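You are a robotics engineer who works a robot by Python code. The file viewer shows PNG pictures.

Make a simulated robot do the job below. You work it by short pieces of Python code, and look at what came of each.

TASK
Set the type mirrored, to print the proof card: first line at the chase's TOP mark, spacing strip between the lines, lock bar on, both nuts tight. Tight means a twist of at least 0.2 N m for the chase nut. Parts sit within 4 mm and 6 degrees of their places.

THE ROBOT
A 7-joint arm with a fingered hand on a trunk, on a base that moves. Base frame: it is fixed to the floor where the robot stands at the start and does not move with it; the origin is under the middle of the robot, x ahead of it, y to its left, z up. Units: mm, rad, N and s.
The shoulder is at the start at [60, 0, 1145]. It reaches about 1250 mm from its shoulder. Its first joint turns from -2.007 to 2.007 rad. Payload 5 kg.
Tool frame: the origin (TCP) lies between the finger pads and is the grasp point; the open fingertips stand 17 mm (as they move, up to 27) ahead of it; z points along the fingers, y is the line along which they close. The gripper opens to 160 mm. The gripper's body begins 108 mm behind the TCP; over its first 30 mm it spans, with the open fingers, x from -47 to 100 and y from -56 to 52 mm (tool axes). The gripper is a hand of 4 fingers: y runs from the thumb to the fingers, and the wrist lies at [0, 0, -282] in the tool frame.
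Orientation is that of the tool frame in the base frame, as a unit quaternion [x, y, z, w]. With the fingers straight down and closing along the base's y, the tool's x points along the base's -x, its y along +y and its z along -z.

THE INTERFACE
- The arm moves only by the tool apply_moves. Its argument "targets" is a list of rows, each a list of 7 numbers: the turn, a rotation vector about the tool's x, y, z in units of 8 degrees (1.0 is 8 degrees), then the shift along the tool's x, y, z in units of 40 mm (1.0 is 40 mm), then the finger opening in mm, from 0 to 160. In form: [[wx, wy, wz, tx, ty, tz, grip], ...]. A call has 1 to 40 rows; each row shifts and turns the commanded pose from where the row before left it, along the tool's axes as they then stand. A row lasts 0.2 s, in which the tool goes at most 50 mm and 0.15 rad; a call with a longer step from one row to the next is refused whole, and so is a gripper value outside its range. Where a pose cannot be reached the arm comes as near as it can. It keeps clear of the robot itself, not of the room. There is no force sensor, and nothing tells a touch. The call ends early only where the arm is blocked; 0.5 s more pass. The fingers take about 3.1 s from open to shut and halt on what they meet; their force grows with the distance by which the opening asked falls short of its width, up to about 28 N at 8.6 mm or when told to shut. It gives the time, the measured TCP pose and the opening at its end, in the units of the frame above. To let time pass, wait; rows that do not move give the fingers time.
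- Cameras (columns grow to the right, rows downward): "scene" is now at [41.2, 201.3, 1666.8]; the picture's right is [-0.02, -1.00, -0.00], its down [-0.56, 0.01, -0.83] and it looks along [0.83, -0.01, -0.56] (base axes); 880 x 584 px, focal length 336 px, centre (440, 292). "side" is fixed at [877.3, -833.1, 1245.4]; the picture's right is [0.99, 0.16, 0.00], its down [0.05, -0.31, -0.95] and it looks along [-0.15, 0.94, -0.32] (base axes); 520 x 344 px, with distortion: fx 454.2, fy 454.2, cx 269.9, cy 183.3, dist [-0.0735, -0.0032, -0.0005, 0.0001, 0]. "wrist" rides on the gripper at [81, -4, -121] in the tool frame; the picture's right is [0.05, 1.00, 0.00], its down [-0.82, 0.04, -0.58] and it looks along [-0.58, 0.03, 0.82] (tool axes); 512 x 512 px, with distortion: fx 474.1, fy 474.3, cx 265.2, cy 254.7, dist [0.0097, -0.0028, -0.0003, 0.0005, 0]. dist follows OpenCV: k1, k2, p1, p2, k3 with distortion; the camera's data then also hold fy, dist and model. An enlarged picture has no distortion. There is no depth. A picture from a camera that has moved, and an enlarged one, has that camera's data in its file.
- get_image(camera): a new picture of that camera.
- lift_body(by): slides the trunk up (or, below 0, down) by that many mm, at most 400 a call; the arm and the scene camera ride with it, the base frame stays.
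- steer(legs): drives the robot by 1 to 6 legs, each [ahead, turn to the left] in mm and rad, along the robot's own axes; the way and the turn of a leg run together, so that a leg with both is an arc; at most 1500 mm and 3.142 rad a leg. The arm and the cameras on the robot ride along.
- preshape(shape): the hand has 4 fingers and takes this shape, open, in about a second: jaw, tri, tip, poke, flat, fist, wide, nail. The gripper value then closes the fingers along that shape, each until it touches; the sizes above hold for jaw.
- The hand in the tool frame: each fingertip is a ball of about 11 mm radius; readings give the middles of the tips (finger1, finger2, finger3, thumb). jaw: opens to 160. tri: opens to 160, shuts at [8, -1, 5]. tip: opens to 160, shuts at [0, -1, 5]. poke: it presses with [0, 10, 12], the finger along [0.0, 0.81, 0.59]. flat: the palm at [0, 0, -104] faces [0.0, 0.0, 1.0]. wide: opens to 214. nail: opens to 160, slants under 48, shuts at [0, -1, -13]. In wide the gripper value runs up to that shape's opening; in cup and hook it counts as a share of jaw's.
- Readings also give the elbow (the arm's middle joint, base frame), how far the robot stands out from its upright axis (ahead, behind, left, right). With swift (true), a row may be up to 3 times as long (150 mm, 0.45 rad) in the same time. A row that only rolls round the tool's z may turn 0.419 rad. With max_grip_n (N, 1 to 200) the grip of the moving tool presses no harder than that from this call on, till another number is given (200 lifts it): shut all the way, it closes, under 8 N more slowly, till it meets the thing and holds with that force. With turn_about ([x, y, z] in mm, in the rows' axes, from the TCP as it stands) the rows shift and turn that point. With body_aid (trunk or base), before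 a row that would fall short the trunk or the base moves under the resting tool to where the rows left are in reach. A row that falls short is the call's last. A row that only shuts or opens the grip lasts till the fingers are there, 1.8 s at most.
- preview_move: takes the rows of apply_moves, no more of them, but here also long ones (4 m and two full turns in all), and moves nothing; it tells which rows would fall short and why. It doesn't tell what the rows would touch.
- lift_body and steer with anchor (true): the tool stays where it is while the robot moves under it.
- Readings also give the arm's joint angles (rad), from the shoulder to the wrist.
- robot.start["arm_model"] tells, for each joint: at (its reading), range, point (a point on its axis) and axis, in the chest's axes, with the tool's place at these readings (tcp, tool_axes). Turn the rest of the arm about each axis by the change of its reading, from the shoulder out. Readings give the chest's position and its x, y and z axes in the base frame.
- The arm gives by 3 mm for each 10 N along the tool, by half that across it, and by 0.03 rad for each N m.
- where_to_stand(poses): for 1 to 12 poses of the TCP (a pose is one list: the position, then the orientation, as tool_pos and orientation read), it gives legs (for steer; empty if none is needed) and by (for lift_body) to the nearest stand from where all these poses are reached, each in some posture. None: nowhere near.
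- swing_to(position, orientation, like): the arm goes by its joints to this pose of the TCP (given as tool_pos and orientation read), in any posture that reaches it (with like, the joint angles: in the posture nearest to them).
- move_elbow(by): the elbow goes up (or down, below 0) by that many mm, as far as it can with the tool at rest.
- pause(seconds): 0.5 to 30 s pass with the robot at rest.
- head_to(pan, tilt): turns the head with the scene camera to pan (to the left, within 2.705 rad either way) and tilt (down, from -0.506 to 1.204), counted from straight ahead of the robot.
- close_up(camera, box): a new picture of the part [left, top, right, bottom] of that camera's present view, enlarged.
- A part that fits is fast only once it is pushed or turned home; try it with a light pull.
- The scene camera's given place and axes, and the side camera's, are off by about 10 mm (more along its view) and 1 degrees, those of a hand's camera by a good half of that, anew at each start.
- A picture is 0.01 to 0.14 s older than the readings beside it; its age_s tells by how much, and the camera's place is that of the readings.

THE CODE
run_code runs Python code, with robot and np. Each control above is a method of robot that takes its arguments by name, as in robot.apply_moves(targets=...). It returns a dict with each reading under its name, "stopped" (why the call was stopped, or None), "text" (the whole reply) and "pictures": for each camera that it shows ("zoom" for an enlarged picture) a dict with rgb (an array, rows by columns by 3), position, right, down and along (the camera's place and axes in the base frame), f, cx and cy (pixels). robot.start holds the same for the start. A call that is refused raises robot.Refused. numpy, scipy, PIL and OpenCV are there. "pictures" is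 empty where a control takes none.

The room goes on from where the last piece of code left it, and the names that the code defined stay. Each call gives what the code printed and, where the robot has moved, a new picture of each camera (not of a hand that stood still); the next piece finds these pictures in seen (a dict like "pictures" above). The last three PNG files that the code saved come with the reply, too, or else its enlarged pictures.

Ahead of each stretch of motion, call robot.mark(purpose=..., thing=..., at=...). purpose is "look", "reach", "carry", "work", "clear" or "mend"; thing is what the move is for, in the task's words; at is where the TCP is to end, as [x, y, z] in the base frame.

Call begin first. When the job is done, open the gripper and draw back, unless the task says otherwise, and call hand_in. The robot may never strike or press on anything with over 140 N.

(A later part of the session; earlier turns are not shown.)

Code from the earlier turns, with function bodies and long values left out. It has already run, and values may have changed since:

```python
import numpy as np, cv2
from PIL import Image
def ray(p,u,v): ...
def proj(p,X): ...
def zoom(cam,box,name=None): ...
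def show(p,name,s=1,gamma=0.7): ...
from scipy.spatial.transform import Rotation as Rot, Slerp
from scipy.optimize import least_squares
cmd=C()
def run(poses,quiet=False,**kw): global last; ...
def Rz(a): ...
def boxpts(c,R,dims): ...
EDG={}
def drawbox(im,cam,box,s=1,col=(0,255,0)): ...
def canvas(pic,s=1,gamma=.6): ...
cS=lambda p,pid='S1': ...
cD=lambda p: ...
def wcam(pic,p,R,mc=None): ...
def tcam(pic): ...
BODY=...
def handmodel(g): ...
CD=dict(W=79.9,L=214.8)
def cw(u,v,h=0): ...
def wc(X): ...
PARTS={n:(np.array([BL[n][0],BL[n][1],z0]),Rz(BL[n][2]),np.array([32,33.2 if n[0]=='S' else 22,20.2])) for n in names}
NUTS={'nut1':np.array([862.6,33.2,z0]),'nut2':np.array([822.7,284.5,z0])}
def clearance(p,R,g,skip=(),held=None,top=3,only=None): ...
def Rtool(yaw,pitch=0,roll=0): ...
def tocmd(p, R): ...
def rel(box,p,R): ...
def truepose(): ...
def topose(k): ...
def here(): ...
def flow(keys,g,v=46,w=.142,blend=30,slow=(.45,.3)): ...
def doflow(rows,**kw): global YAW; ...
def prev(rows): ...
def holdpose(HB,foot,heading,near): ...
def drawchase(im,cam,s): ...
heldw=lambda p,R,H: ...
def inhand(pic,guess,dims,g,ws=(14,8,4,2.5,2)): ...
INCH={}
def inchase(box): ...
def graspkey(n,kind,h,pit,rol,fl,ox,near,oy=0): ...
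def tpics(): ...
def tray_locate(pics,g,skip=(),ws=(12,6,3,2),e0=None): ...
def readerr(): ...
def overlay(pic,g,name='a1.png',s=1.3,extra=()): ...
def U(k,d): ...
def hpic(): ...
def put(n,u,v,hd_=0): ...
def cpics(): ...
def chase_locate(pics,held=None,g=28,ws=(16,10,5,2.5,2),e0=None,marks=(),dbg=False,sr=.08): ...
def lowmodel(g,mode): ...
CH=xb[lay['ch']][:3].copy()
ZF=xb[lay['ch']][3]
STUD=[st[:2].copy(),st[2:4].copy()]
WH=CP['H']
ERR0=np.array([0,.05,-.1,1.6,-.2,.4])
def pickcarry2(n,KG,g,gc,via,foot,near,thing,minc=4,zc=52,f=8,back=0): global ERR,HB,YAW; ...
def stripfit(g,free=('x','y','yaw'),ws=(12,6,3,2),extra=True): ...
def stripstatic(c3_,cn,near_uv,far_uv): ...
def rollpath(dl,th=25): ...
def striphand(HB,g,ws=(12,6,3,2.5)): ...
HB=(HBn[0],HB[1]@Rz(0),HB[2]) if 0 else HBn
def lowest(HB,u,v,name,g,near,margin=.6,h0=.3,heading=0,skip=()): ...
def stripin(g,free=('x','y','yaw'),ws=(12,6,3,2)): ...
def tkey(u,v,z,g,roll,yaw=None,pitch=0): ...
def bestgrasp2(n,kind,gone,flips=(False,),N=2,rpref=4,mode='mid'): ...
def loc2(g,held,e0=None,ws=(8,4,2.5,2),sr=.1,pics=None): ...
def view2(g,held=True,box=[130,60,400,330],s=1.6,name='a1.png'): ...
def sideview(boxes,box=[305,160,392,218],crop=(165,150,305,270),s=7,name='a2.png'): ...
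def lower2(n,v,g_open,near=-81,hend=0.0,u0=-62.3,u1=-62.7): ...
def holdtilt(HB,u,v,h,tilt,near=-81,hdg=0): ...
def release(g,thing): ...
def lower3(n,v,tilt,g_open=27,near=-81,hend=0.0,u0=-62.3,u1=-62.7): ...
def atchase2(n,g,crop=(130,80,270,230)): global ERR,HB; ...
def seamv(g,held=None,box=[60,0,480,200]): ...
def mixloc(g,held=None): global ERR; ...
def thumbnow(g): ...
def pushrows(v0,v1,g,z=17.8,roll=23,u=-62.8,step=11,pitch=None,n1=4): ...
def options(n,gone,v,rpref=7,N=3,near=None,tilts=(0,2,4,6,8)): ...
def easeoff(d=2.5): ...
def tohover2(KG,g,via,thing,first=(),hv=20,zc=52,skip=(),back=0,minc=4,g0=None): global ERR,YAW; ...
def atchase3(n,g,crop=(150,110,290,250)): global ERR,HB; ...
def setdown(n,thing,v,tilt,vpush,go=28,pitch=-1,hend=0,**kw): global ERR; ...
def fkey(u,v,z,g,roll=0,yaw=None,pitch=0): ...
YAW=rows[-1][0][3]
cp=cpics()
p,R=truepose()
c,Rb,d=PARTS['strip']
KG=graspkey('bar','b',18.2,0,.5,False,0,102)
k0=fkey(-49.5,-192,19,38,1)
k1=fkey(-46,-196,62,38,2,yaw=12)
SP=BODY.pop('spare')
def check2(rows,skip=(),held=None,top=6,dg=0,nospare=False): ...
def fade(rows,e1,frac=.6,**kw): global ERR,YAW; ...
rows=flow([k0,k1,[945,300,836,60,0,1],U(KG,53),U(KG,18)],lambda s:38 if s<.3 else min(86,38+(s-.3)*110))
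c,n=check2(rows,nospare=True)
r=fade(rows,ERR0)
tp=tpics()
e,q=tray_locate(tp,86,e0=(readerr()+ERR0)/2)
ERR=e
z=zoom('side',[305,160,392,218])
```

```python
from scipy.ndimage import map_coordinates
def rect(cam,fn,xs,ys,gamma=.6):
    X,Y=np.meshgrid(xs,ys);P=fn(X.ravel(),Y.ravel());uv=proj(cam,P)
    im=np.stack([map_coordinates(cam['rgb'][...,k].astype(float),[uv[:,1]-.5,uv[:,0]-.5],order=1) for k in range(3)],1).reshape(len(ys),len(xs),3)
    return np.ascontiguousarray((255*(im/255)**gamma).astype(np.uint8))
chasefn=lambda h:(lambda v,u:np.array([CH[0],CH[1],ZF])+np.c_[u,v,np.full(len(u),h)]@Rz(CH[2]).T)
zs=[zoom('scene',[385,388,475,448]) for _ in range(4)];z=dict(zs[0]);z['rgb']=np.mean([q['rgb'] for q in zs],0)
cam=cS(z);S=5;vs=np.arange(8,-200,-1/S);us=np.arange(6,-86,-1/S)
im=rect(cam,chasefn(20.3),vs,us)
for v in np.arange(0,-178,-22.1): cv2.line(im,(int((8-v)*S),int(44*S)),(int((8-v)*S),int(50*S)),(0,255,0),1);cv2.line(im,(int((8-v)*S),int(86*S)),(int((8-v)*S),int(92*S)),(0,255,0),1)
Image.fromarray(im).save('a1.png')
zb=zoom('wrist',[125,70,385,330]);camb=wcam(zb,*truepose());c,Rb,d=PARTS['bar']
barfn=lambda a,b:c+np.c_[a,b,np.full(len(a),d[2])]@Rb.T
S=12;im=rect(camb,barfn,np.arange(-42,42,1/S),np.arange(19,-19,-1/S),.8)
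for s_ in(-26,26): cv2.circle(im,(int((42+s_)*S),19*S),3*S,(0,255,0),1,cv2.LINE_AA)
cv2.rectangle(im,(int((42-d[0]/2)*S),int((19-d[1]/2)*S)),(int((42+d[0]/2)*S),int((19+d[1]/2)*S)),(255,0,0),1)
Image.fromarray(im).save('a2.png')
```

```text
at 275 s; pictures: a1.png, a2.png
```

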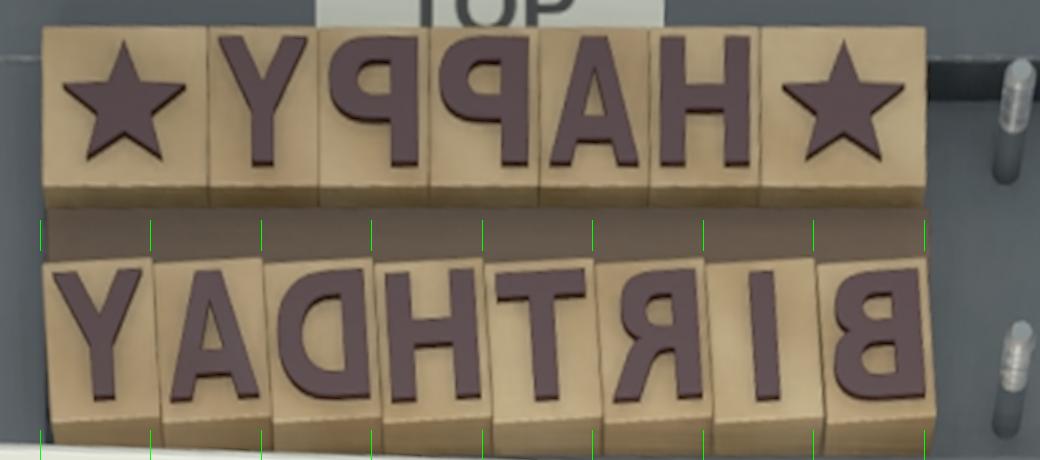

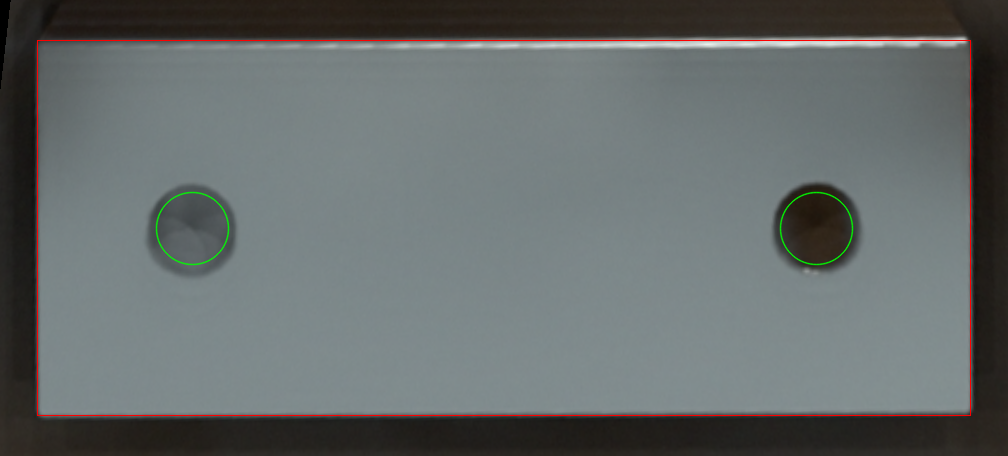

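```python
KG=graspkey('bar','b',18.4,0,.5,False,0,102)
r=pickcarry2('bar',KG,86,68,[[945,300,842,52,0,.5]],(-39.8,-195.2,34),9,'lock bar',f=12)
print(r['grip_width'],r['fingertips'])
pic=zoom('wrist',[110,90,400,380]);HBb,x_,q2=inhand(pic,HB,HB[2],74,ws=(14,8,4,2.5,2));print(x_,q2)
cam=tcam(pic);im=canvas(pic,1.5,.6);drawbox(im,cam,HBb,1.5,(0,255,255));Image.fromarray(im).save('a1.png')
z=zoom('side',[315,165,385,212]);show(z,'a2.png',1.8)
```

```text
clear [(5.0, 'held', 'stud1', 15), (5.0, 'held', 'stud2', 15), (12.7, 'held', 'B', 15), (13.0, 'held', 'S1', 15)] 15 every row is in reach
t 280.9 pos [923.9, 435.2, 815.0] dp [3.76 0.51 2.44] dr [-0.04  0.06  0.14] grip 71.3 q [-0.283, 0.756, -0.099, 1.887, 0.14, 0.497, 0.035] stopped None
71.3 [[30.1, 99.4, 2.8], [0.5, 46.4, 6.0], [-30.0, 95.4, 4.0], [-0.1, -49.3, 4.0]]
[-0.45 -0.01 -0.15  0.62 -0.39  0.63] (67, 0.38)
at 281 s; pictures: scene, wrist, side, a1.png, a2.png
```

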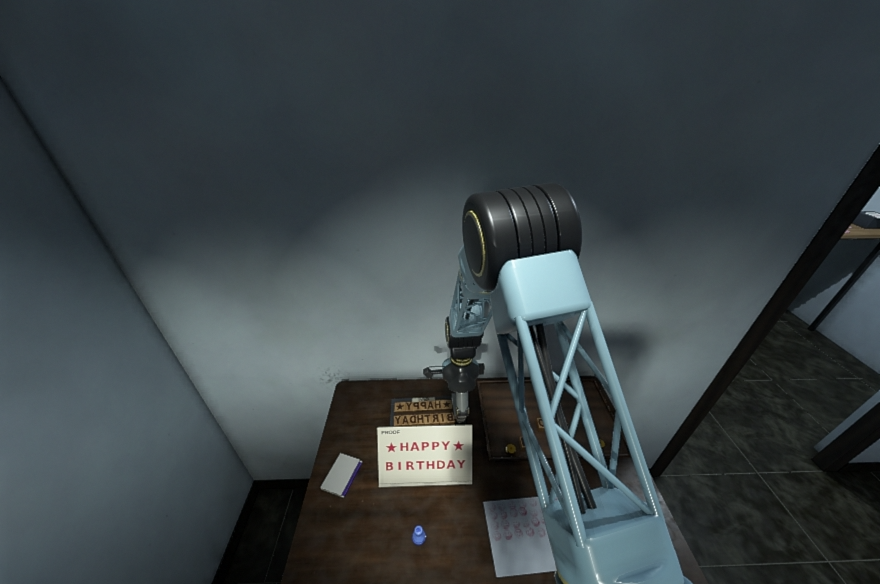

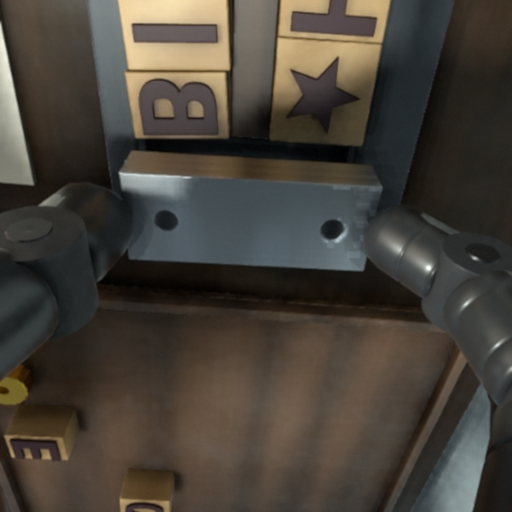

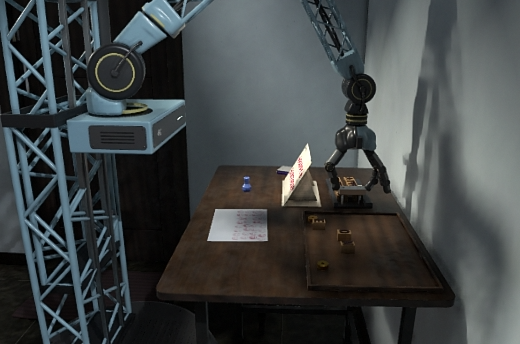

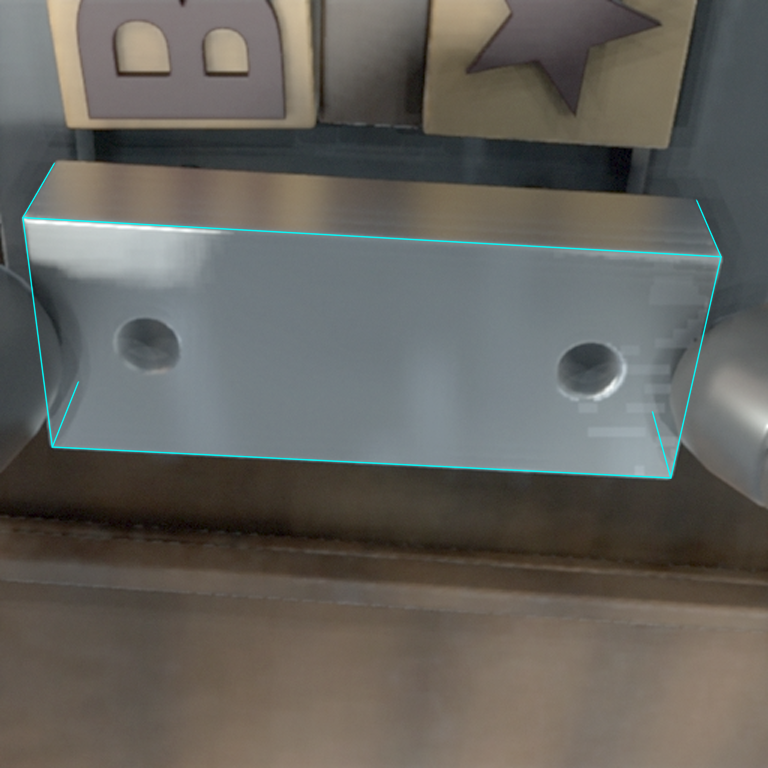

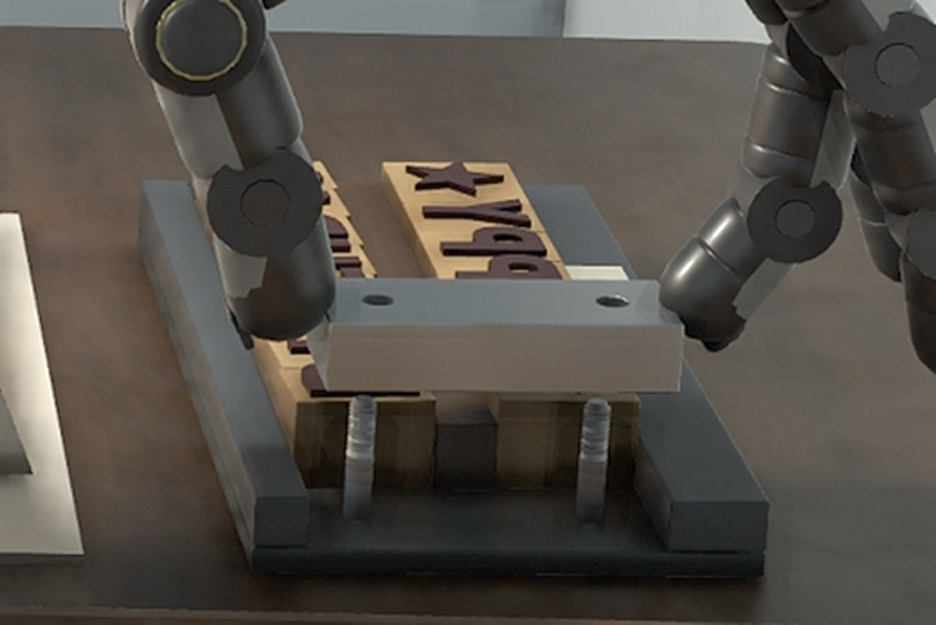

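```python
HB=HBb
cp=cpics();e,q=chase_locate(cp,HB,72,e0=(readerr()+ERR0)/2,marks=('S1','H2'),dbg=True);print(e,q,readerr());ERR=e
print(inchase(heldw(*truepose(),HB)))
view2(72,box=[90,0,430,340],s=1.9)
def sidebar(bx,box=[325,178,385,218],s=2,name='a2.png',n=3):
    zs=[zoom('side',box) for _ in range(n)];z=dict(zs[0]);z['rgb']=np.mean([q['rgb'] for q in zs],0).astype(np.uint8);cam=cD(z);im=canvas(z,s,.6);drawchase(im,cam,s)
    P=proj(cam,boxpts(*bx))*s
    for (i,j) in EDG: cv2.line(im,tuple(np.int32((P[i]-.5)*16)),tuple(np.int32((P[j]-.5)*16)),(0,255,255),1,cv2.LINE_AA,4)
    t=np.linspace(0,6.3,20)
    for s_ in(-26,26):
        Uv=proj(cam,bx[0]+np.c_[s_+3.7*np.cos(t),3.7*np.sin(t),15+0*t]@bx[1].T)*s;cv2.polylines(im,[np.int32((Uv-.5)*16)],True,(0,255,255),1,cv2.LINE_AA,4)
    Image.fromarray(im).save(name);return cam
camS=sidebar(heldw(*truepose(),HB))
```

```text
{3: (4, -0.1)}
{0: (1, -1.3), 1: (6, -0.6)}
[-0.02  0.01  0.16  3.62  1.34  1.95] (35, 0.48) [-0.04  0.06  0.14  3.76  0.51  2.44]
[ -37.81 -193.39   34.92    0.41    0.48   -0.04]
at 281 s; pictures: a1.png, a2.png
```

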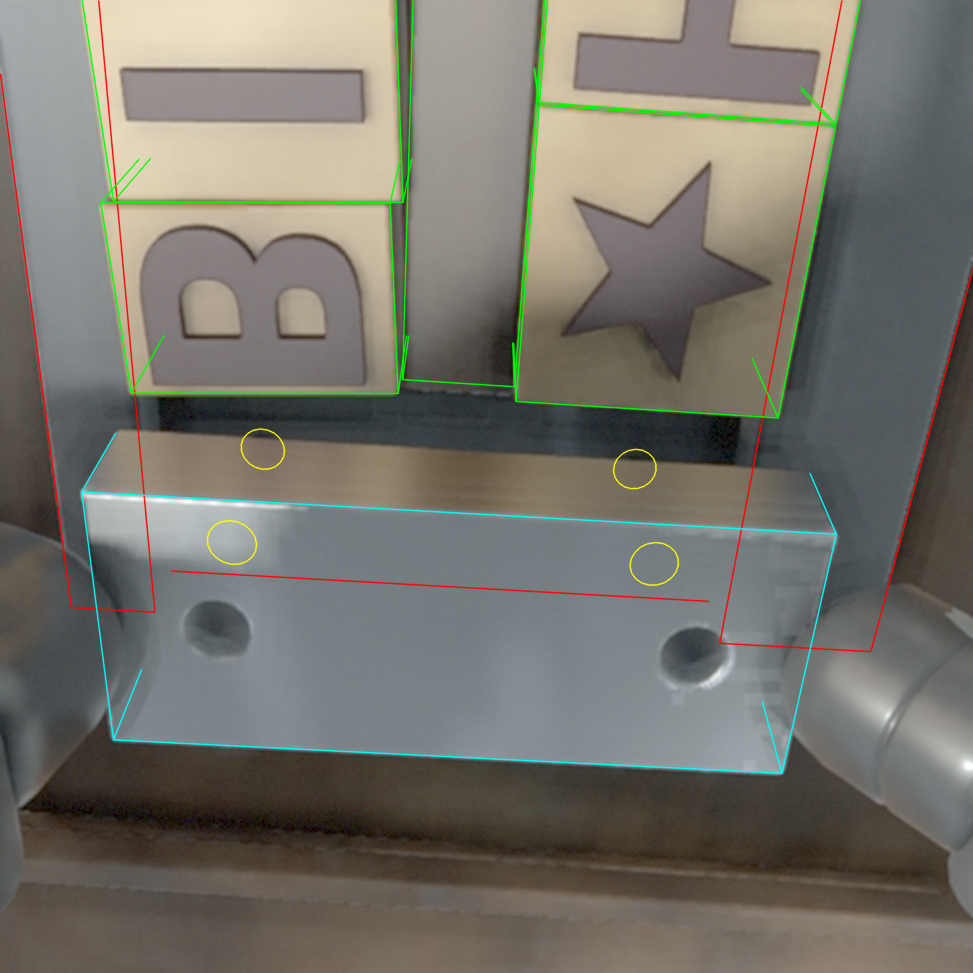

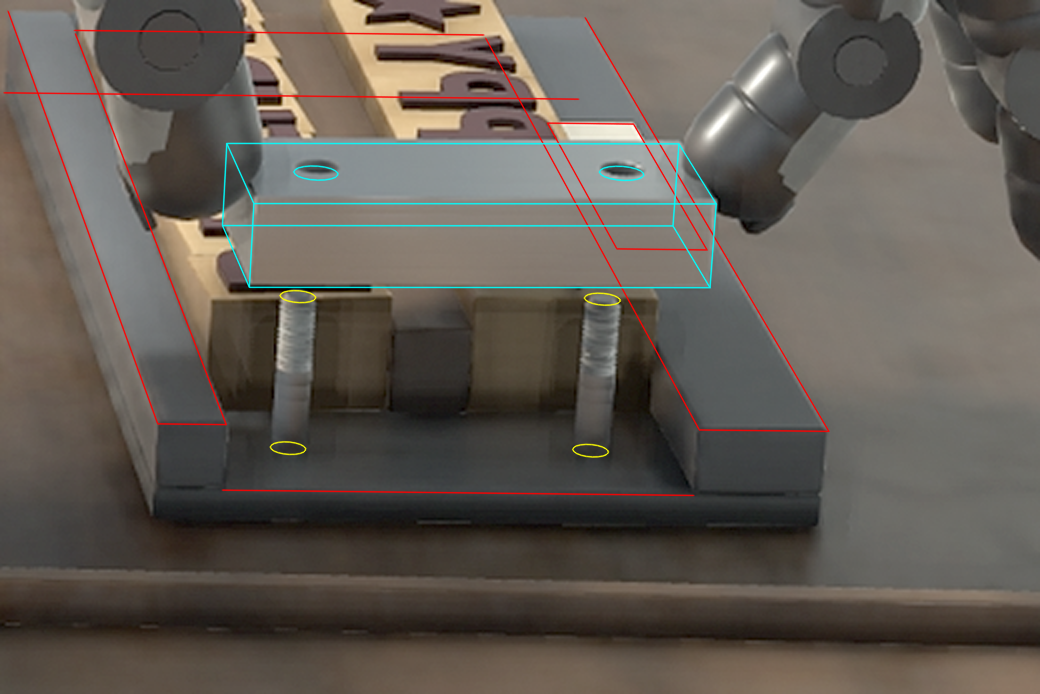

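```python
ERR=ERR+np.r_[0,0,0,Rz(CH[2])@[0,.2,.3]]
k=holdpose(HB,cw(-40,-195,30.8),CH[2]+.3,9)
r=doflow([((here()+k)/2,68),(k,68)])
def barloc():
    global ERR,HB
    pic=zoom('wrist',[110,90,400,380]);HB,x_,q2=inhand(pic,HB,HB[2],74,ws=(10,5,2.5,2))
    cp=cpics();e,q=chase_locate(cp,HB,72,e0=(readerr()+ERR)/2,marks=('S1','H2','I'));ERR=e
    print('hand',x_,q2,'err',e,q,'read',readerr(),'\nbar',inchase(heldw(*truepose(),HB)))
    view2(72,box=[90,0,430,340],s=1.7);sidebar(heldw(*truepose(),HB))
barloc()
```

```text
t 282.0 pos [921.4, 433.5, 811.0] dp [2.93 0.93 2.87] dr [-0.12 -0.02 -0.07] grip 89.2 q [-0.278, 0.761, -0.098, 1.888, 0.141, 0.497, 0.035] stopped None
hand [ 2.56 -1.18  0.93  0.23  0.32 -0.24] (62, 0.27) err [-0.13 -0.04 -0.07  2.73  0.74  2.5 ] (40, 0.46) read [-0.12 -0.02 -0.07  2.93  0.93  2.87] 
bar [ -41.32 -195.77   31.3    -0.88   -2.52   -1.3 ]
at 282 s; pictures: scene, wrist, side, a1.png, a2.png
```

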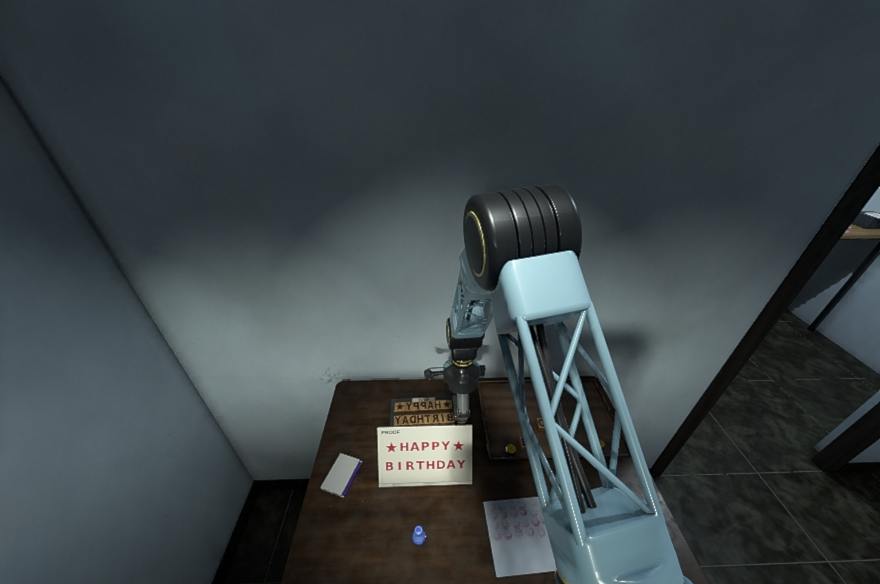

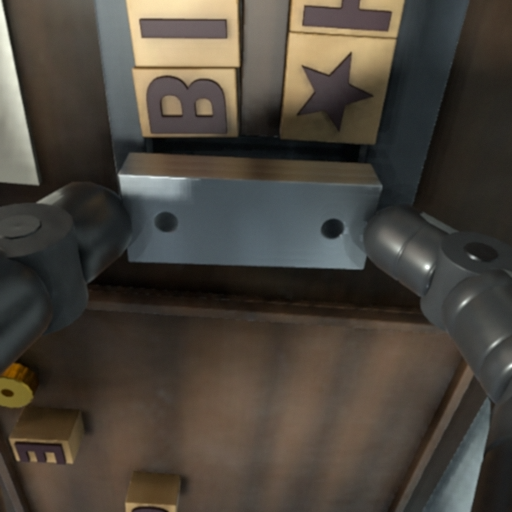

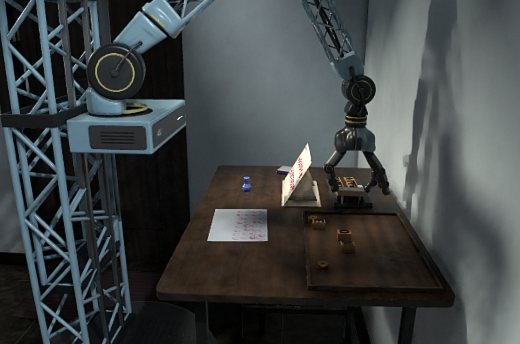

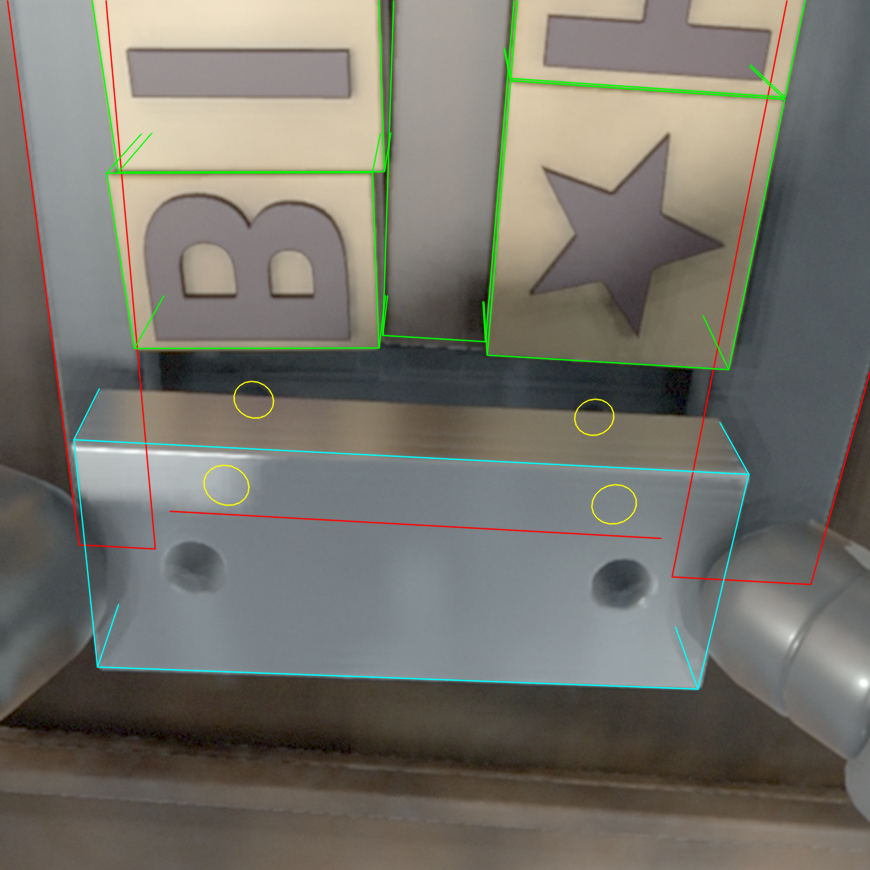

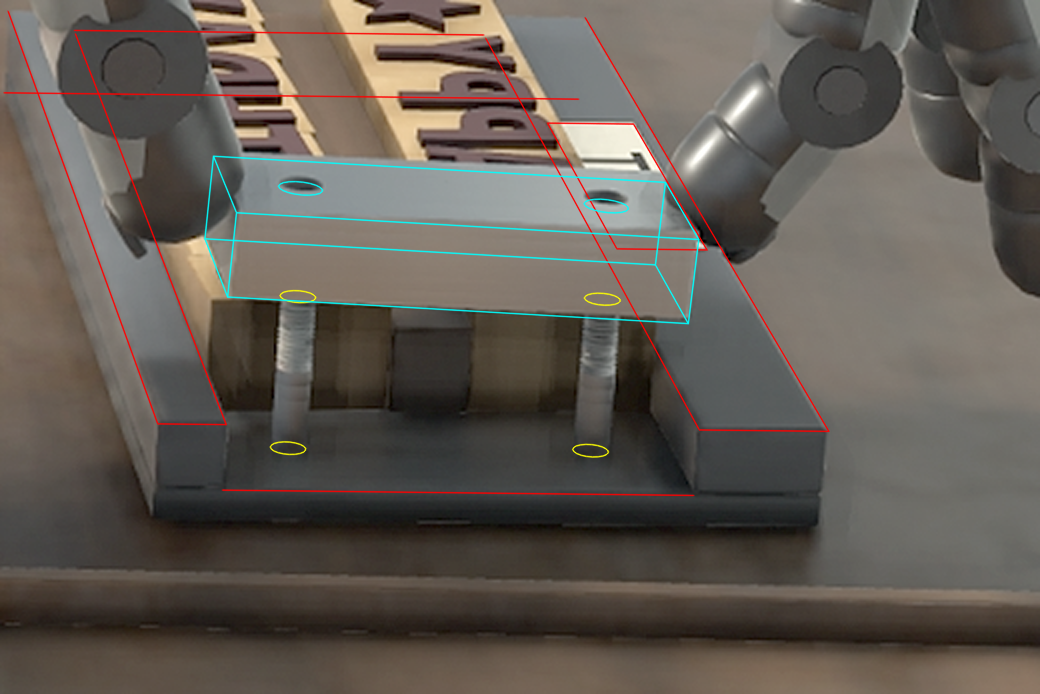

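```python
print(last['text'][:900])
z=zoom('side',[310,140,410,206]);show(z,'a1.png',1.8)
z=robot.get_image(camera='wrist');print({k:v for k,v in z.items() if k not in('pictures','text')})
```

```text
time_s: 282.0
tool_pos: [921.4, 433.5, 811.0]
orientation: [0.648, 0.761, 0.0, 0.001]
grip_width: 89.2
shape: tip
fingertips: [[30.2, 95.4, 5.5], [0.5, 46.4, 6.0], [-30.0, 95.4, 4.0], [-0.1, -49.3, 4.0]]
joint angles: [-0.278, 0.761, -0.098, 1.888, 0.141, 0.497, 0.035]
elbow: [670.1, 375.6, 1479.0]
joints allow a turn about the tool's z of: [3.84, -4.014]
trunk travel left (down, up): [-500.0, 490.0]
robot x, y, heading: [260.6, 230.8, 0.11]
stands out: [788.0, 310.0, 350.0, 350.0]
chest position: [260.6, 231.7, 1143.9]
chest axes: [[0.9938, 0.111, -0.0002], [-0.111, 0.9938, -0.0002], [0.0002, 0.0002, 1.0]]
head pan, tilt: [-0.017, 0.593]
{'stopped': None, 'taken': ''}
at 282 s; pictures: a1.png
```

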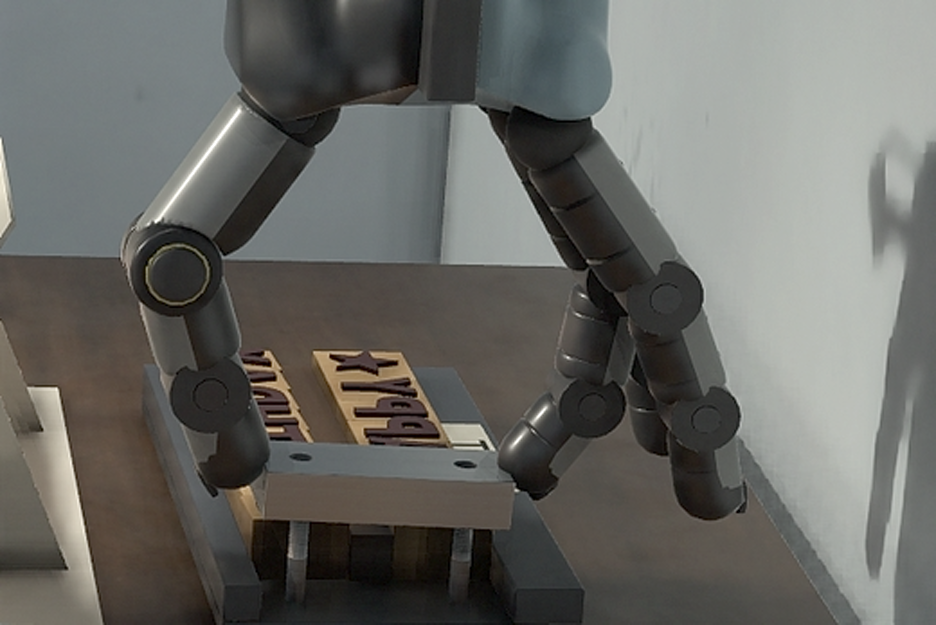

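```python
def avg(cam,box,n=3):
    zs=[zoom(cam,box) for _ in range(n)];z=dict(zs[0]);z['rgb']=np.mean([q['rgb'] for q in zs],0).astype(np.uint8);return z
zw=avg('wrist',[105,110,395,400]);zs_=avg('side',[332,181,378,211])
show(zw,'a1.png',2,.6);show(zs_,'a2.png',2,.6)
print(zw['rgb'].shape,zs_['rgb'].shape)
```

```text
(512, 512, 3) (347, 520, 3)
at 282 s; pictures: a1.png, a2.png
```

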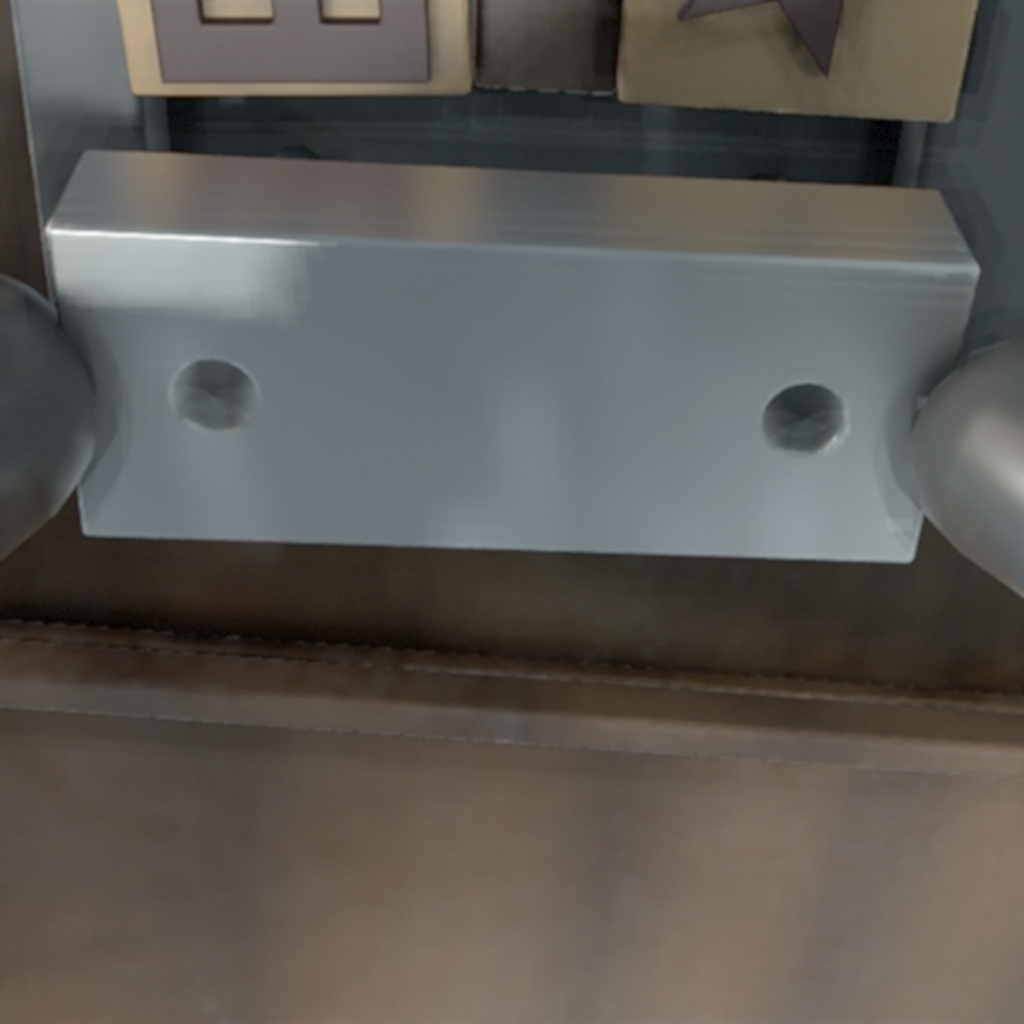

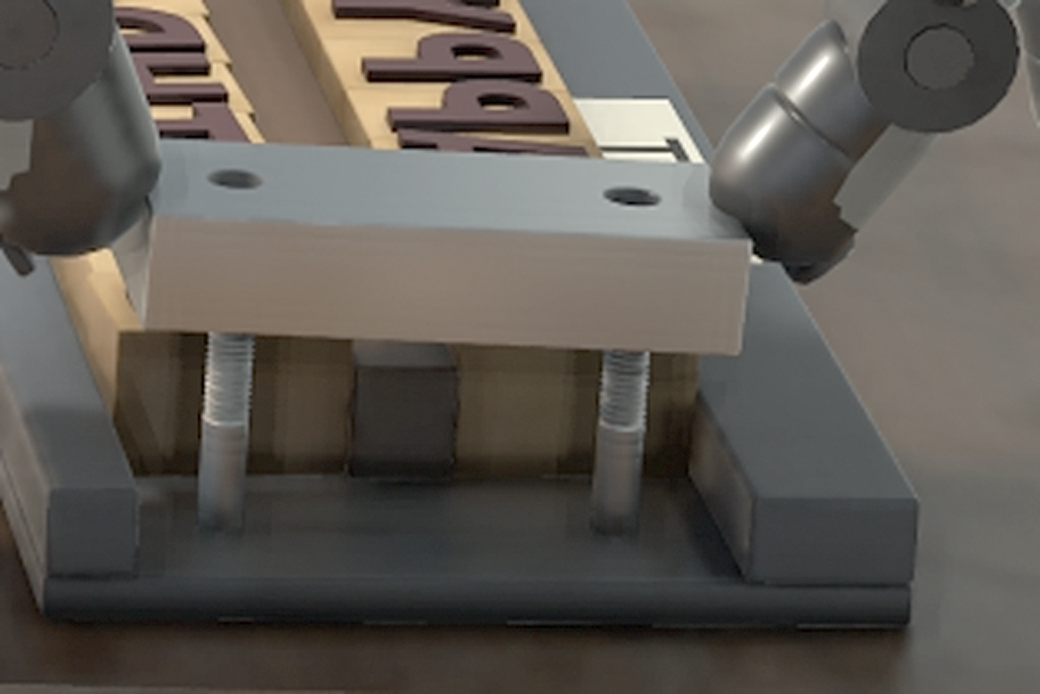

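```python
cw_=wcam(zw,*truepose());cs_=cD(zs_);L_,W_,H_b=PARTS['bar'][2]
L=CD['L'];Wd=CD['W']
ref=[(cw(-Wd-11.5,-L,WH),(49,488)),(cw(-Wd,-L,WH),(137,488)),(cw(0,-L,WH),(755,498)),(cw(22,-L,WH),(917,499))]
off=np.array([np.array(b)/2-proj(cs_,a)[0] for a,b in ref]);print(off*2);off=off.mean(0)
for st,(x,y) in zip(STUD,((622,428),(225,425))):
    o,d=ray(cs_,*(np.array([x,y])/2-off));o=wc(o);d=Rz(CH[2]).T@d;print('stud',o+d*(st[1]-o[1])/d[1])
a,b,h=L_/2,W_/2,H_b
W=[((-a,b,h),(47,229)),((a,b,h),(980,267)),((a,-b,h),(913,561)),((-a,-b,h),(84,535)),((-a,b,0),(86,150)),((a,b,0),(938,190)),((-26,0,h),(214,395)),((26,0,h),(805,418))]
Sd=[((-a,-b,h),(154,216)),((a,-b,h),(750,239)),((-a,-b,0),(146,329)),((a,-b,0),(740,354)),((-26,0,h),(236,179)),((26,0,h),(632,196))]
def bb(x): return cw(*x[:3]),Rz(CH[2])@Rot.from_rotvec(np.radians(x[3:6])).as_matrix(),PARTS['bar'][2]
def rs(x):
    c,R,_=bb(x)
    return np.concatenate([proj(cw_,c+R@np.array(X))[0]*2-uv for X,uv in W]+[(proj(cs_,c+R@np.array(X))[0]+off)*2-uv for X,uv in Sd])
s=least_squares(rs,[-41,-195,32,0,0,0]);print(s.x,s.fun.round(1));BX=bb(s.x);print(inchase(BX))
```

```text
[[-0.26 -4.24]
 [-1.04 -5.23]
 [ 0.04 -2.12]
 [-7.82 -3.02]]
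stud [ -13.27 -194.21   13.45]
stud [ -65.49 -194.61   13.4 ]
[ -41.16 -195.47   31.71   -0.33    1.83    0.05] [-1.2 -2.4  1.3 -1.1  1.3  0.4  1.3  0.8 -2.8  2.8  5.2  1.2  2.3  1.1 -0.9 -0.7 -3.   1.   3.   2.8 -5.3 -2.6  0.5 -3.  -3.2  2.8 -1.1  2.2]
[ -41.16 -195.47   31.71    0.04   -1.83   -0.33]
at 282 s; pictures: none, as the robot has not moved
```

```python
c,R=rel(BX,*truepose());HB=(c,R,BX[2])
rows=[(holdpose(HB,cw(-39.65,-194.9,hh),CH[2]+.2,9),68) for hh in(31,30,28.5,26.5,24.6,23.2)]
r=doflow(rows);print(r['fingertips'],readerr())
def barloc2(g=72):
    global ERR
    cp=cpics();e,q=chase_locate(cp,HB,g,e0=(readerr()+ERR)/2,marks=('S1','H2','I'));ERR=e
    print('err',e,q,'read',readerr(),'\nbar',inchase(heldw(*truepose(),HB)))
    view2(g,box=[90,20,430,360],s=1.7);sidebar(heldw(*truepose(),HB))
barloc2()
```

```text
t 283.7 pos [922.8, 432.8, 803.5] dp [ 3.64 -0.33  3.88] dr [ 0.05  0.01 -0.22] grip 66.3 q [-0.271, 0.766, -0.089, 1.906, 0.147, 0.44, 0.028] stopped None
[[29.8, 123.9, -13.7], [-0.9, 43.4, 6.9], [-29.9, 123.9, -15.2], [-0.3, -46.5, 4.4]] [ 0.05  0.01 -0.22  3.64 -0.33  3.88]
err [ 0.03 -0.02 -0.22  3.58  0.24  1.94] (37, 0.47) read [ 0.05  0.01 -0.22  3.64 -0.33  3.88] 
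bar [ -38.88 -195.47   22.65    0.04    0.01    0.16]
at 284 s; pictures: scene, wrist, side, a1.png, a2.png
```

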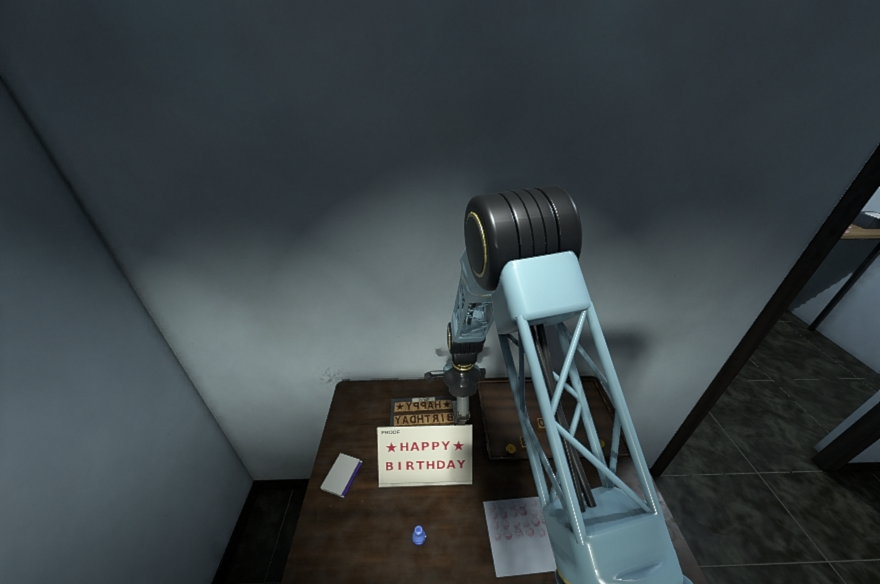

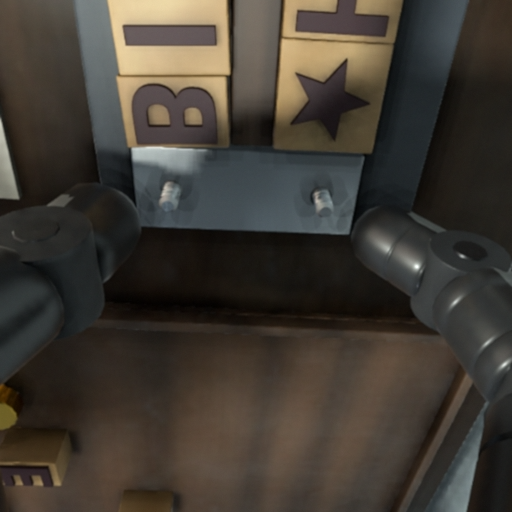

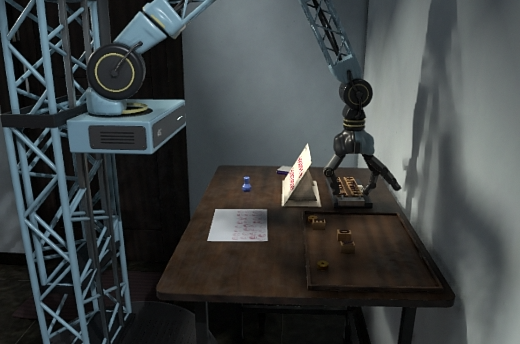

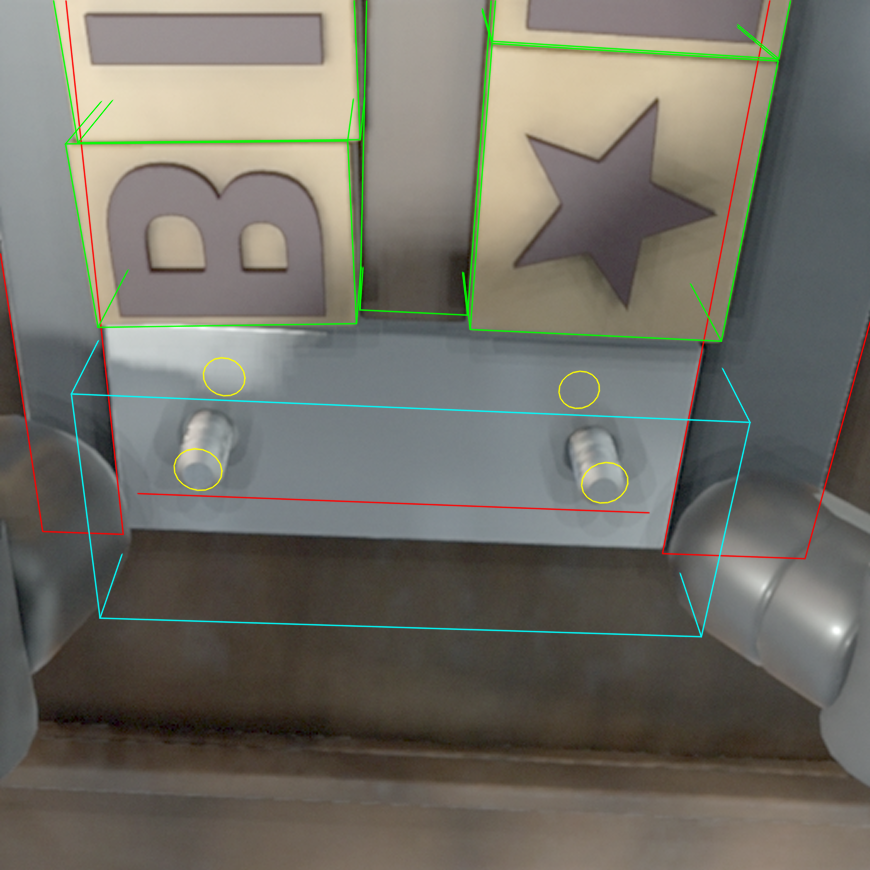

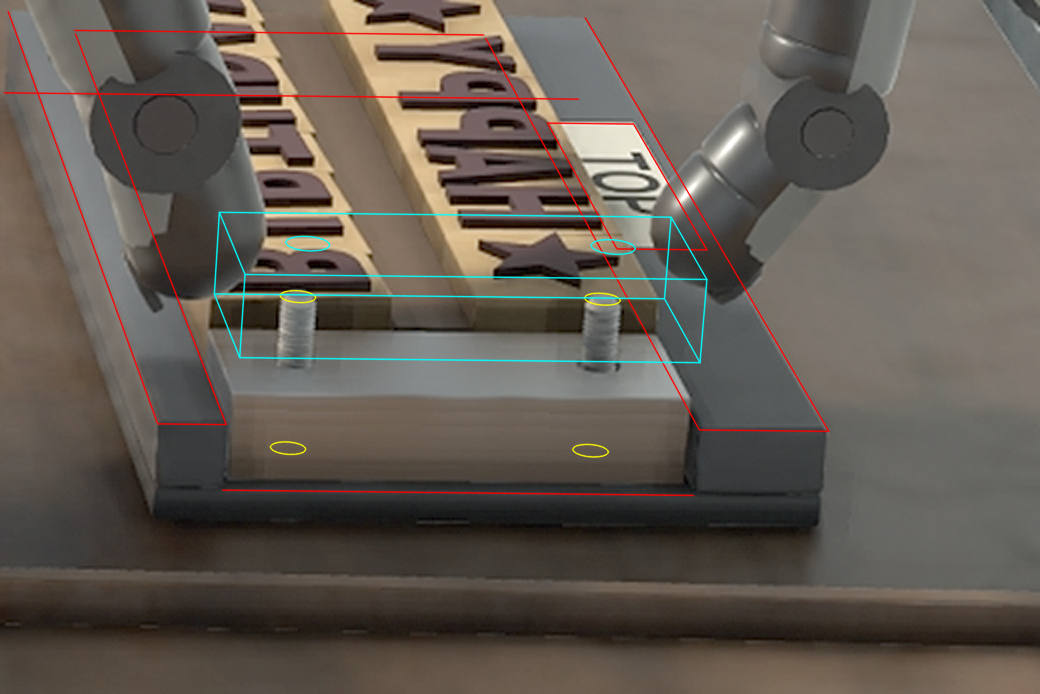

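```python
STUD[0]=(-13.6,-194.3);STUD[1]=(-65.8,-194.6)
PARTS['bar']=(cw(-39.7,-194.9),Rz(CH[2]),PARTS['bar'][2]);INCH['bar']=1
c,Rb,d=PARTS['strip'];PARTS['strip']=(cw(-39.1,-89.8),Rb,d)
sidebar(PARTS['bar'],name='a1.png')
def nkey(c,hf,yaw,roll=0,pitch=0):
    """c: nut's foot; hf: height of the finger ball's middle over it"""
    R=Rtool(yaw,pitch,roll);return np.r_[np.array(c)+[0,0,hf+1]-R@[0,0,5],yaw,pitch,roll]
for si in (0,1):
    for hb in (28,20,15):
        hf=13.9 if hb>20 else 16.5
        out=[]
        for yaw in range(110,-215,-10):
            k=nkey(cw(*STUD[si],hb),hf,yaw);c=min(clearance(*topose(k),g,skip=[f'stud{si+1}'],top=1)[0] for g in(21,31))
            out.append(f'{yaw}:{c[0]:.0f}'+('' if c[0]>3 else f'{c[1][:3]}/{c[2]}'))
        print('stud',si+1,'foot',hb,' '.join(out))
for n in NUTS:
    out=[]
    for yaw in range(180,-181,-15):
        k=nkey(NUTS[n],13.9,yaw);c=clearance(*topose(k),0,skip=[n,'tray','table'],top=1,only=lowmodel(32,'both'))[0];out.append(f'{yaw}:{c[0]:.0f}'+('' if c[0]>3 else f'{c[1][:3]}/{c[2]}'))
    print(n,' '.join(out))
```

```text
stud 1 foot 28 110:8 100:8 90:8 80:8 70:8 60:8 50:9 40:5 30:-1spl/WALL 20:-2spl/WALL 10:0spl/WALL 0:-2spl/WALL -10:-2spl/WALL -20:1spl/WALL -30:7 -40:7 -50:7 -60:7 -70:7 -80:7 -90:7 -100:7 -110:7 -120:7 -130:9 -140:10 -150:12 -160:15 -170:-6spl/rib-160 -180:3spl/rib-160 -190:9 -200:-9spl/rib-160 -210:8
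stud 1 foot 20 110:3fin/S1 100:3fin/S1 90:3fin/S1 80:3fin/S1 70:3fin/S1 60:3fin/S1 50:4 40:5 30:-1spl/WALL 20:-2spl/WALL 10:0spl/WALL 0:-2spl/WALL -10:-2spl/WALL -20:1spl/WALL -30:2thu/S1 -40:2thu/S1 -50:2thu/S1 -60:2thu/S1 -70:2thu/S1 -80:2thu/S1 -90:2thu/S1 -100:2thu/S1 -110:2thu/S1 -120:2thu/S1 -130:4 -140:6 -150:9 -160:9 -170:-7spl/rib-160 -180:3spl/rib-160 -190:7 -200:-12spl/rib-160 -210:3fin/S1
stud 1 foot 15 110:-2fin/S1 100:-2fin/S1 90:-2fin/S1 80:-2fin/S1 70:-2fin/S1 60:-1fin/S1 50:0fin/S1 40:3fin/S1 30:-1spl/WALL 20:-2spl/WALL 10:0spl/WALL 0:-2spl/WALL -10:-2spl/WALL -20:1thu/S1 -30:-2thu/S1 -40:-3thu/S1 -50:-3thu/S1 -60:-3thu/S1 -70:-3thu/S1 -80:-3thu/S1 -90:-3thu/S1 -100:-3thu/S1 -110:-3thu/S1 -120:-2thu/S1 -130:1thu/S1 -140:3thu/S1 -150:4 -160:4 -170:-7spl/rib-160 -180:3spl/rib-160 -190:4 -200:-12spl/rib-160 -210:-1fin/S1
stud 2 foot 28 110:8 100:8 90:8 80:8 70:8 60:8 50:8 40:9 30:11 20:13 10:14 0:15 -10:13 -20:11 -30:9 -40:8 -50:7 -60:7 -70:7 -80:7 -90:7 -100:7 -110:7 -120:7 -130:5 -140:-5spl/card -150:-12spl/card -160:-13spl/card -170:-11spl/card -180:-12spl/card -190:-13spl/card -200:-11spl/card -210:-12spa/rib-160
stud 2 foot 20 110:3fin/B 100:3fin/B 90:3fin/B 80:3fin/B 70:3fin/B 60:3fin/B 50:3fin/B 40:4 30:7 20:9 10:9 0:9 -10:9 -20:7 -30:5 -40:3thu/B -50:2thu/B -60:2thu/B -70:2thu/B -80:2thu/B -90:2thu/B -100:2thu/B -110:2thu/B -120:2thu/B -130:2thu/B -140:-2spl/card -150:-9spl/card -160:-10spl/card -170:-8spl/card -180:-9spl/card -190:-10spl/card -200:-12spl/rib-160 -210:-12spa/rib-160
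stud 2 foot 15 110:-2fin/B 100:-2fin/B 90:-2fin/B 80:-2fin/B 70:-2fin/B 60:-2fin/B 50:-1fin/B 40:1fin/B 30:4 20:4 10:4 0:4 -10:4 -20:3thu/B -30:2thu/B -40:-1thu/B -50:-2thu/B -60:-3thu/B -70:-3thu/B -80:-3thu/B -90:-3thu/B -100:-3thu/B -110:-3thu/B -120:-3thu/B -130:-2thu/B -140:-1thu/B -150:-6spl/card -160:-7spl/card -170:-8spa/rib-160 -180:-6spl/card -190:-7spl/card -200:-12spl/rib-160 -210:-12spa/rib-160
nut1 180:-6fin/rim3 165:-5fin/rim3 150:-3fin/rim3 135:-4spa/rim3 120:4 105:1spa/rim3 90:-6spa/N 75:-13spa/N 60:-1mid/N 45:-17spa/N 30:-6thu/rim3 15:-6thu/rim3 0:-6thu/rim3 -15:-6thu/rim3 -30:-4thu/rim3 -45:-0thu/rim3 -60:-4spa/rim0 -75:0spa/rim0 -90:4 -105:4 -120:2fin/rim3 -135:-2fin/rim3 -150:-5fin/rim3 -165:-6fin/rim3 -180:-6fin/rim3
nut2 180:-4fin/rim3 165:-5fin/rim3 150:-6fin/rim3 135:-8spl/card 120:-11thu/E 105:-13thu/E 90:-12thu/E 75:-4thu/E 60:-6thu/rim3 45:-6thu/rim3 30:-5thu/rim3 15:-4thu/rim3 0:-4thu/rim3 -15:-5thu/rim3 -30:-6thu/rim3 -45:-7fin/E -60:-10fin/E -75:-12fin/E -90:-10fin/E -105:-2fin/E -120:-6fin/rim3 -135:-6fin/rim3 -150:-6fin/rim3 -165:-5fin/rim3 -180:-4fin/rim3
at 284 s; pictures: a1.png
```

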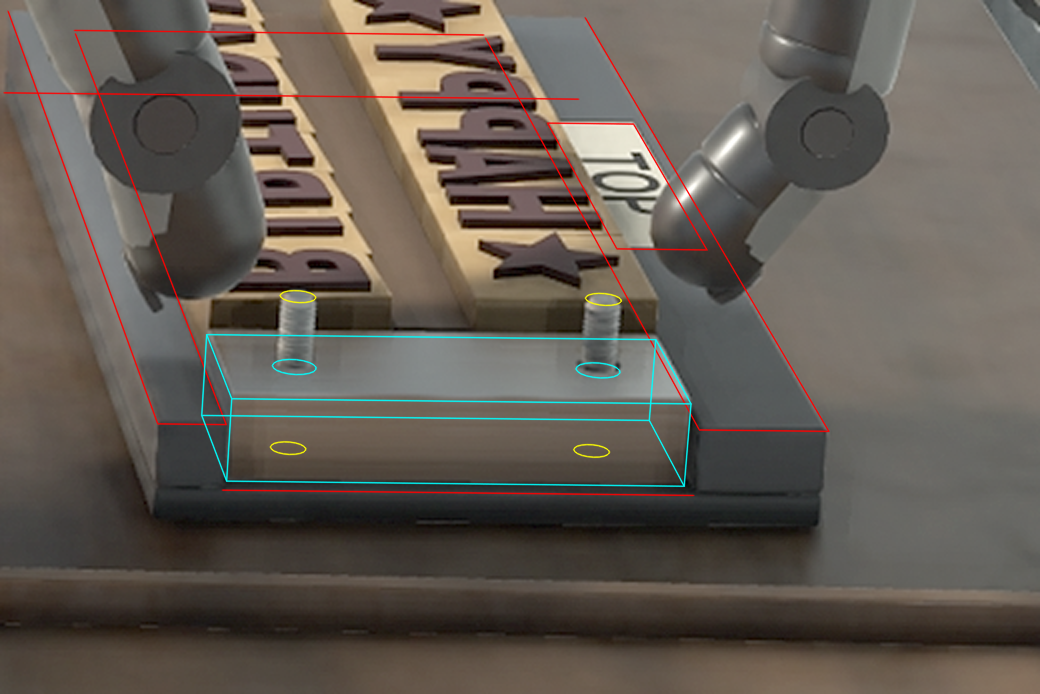

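```python
KG=nkey(NUTS['nut1'],13.9,118);print(KG,clearance(*topose(KG),0,skip=['nut1'],top=5,only=lowmodel(33,'both')))
for yaw in (110,100,90,80,70,60):
    print(yaw,clearance(*topose(nkey(cw(*STUD[1],15),16.5,yaw)),31,only={k:v for k,v in handmodel(31).items() if k in('cam','palm','back')},top=2))
h=here();k1=U(h,30);k1[:3]+=Rz(CH[2])@[0,-8,0];k1[3]+=3
rows=flow([k1,[905,290,842,52,0,0],U(KG,58)+[4,20,0,-6,0,0],U(KG,18)],lambda s:max(33,68-s*60))
c,n=check2(rows);print(c,n,prev(rows))
if c[0][0]<4: raise RuntimeError
robot.mark(purpose='reach',thing='first nut',at=[float(x) for x in KG[:3]])
r=fade(rows,ERR0);print(readerr())
zn=zoom('wrist',[165,110,335,280]);show(zn,'a1.png',1.8,.55)
```

```text
[861.81  32.93 774.24 118.     0.     0.  ] [(0.9, 'thumb', 'tray'), (4.2, 'thumb', 'table'), (7.9, 'finger', 'rim3'), (34.7, 'thumb', 'rim0'), (41.2, 'spare', 'N')]
110 [(17.5, 'cam', 'card'), (83.2, 'palm', 'rib-160')]
100 [(17.4, 'cam', 'card'), (85.1, 'palm', 'rib-160')]
90 [(17.3, 'cam', 'card'), (87.1, 'palm', 'rib-160')]
80 [(16.9, 'cam', 'card'), (87.5, 'cam', 'rib-160')]
70 [(17.1, 'cam', 'card'), (87.5, 'cam', 'rib-160')]
60 [(17.2, 'cam', 'card'), (87.3, 'palm', 'rib-160')]
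[(12.3, 'finger', 'nut1', 16), (14.3, 'thumb', 'stud2', 1), (16.7, 'finger', 'stud1', 1), (16.8, 'thumb', 'nut1', 16), (18.4, 'finger', 'rim3', 16), (21.7, 'thumb', 'bar', 1)] 16 every row is in reach
t 287.4 pos [863.2, 32.2, 792.3] dp [ 2.99 -0.93  0.46] dr [-0.03 -0.31  0.03] grip 34.0 q [0.749, 0.768, 0.337, 2.026, -0.571, 0.433, -1.925] stopped None
[-0.03 -0.31  0.03  2.99 -0.93  0.46]
at 287 s; pictures: scene, wrist, side, a1.png
```

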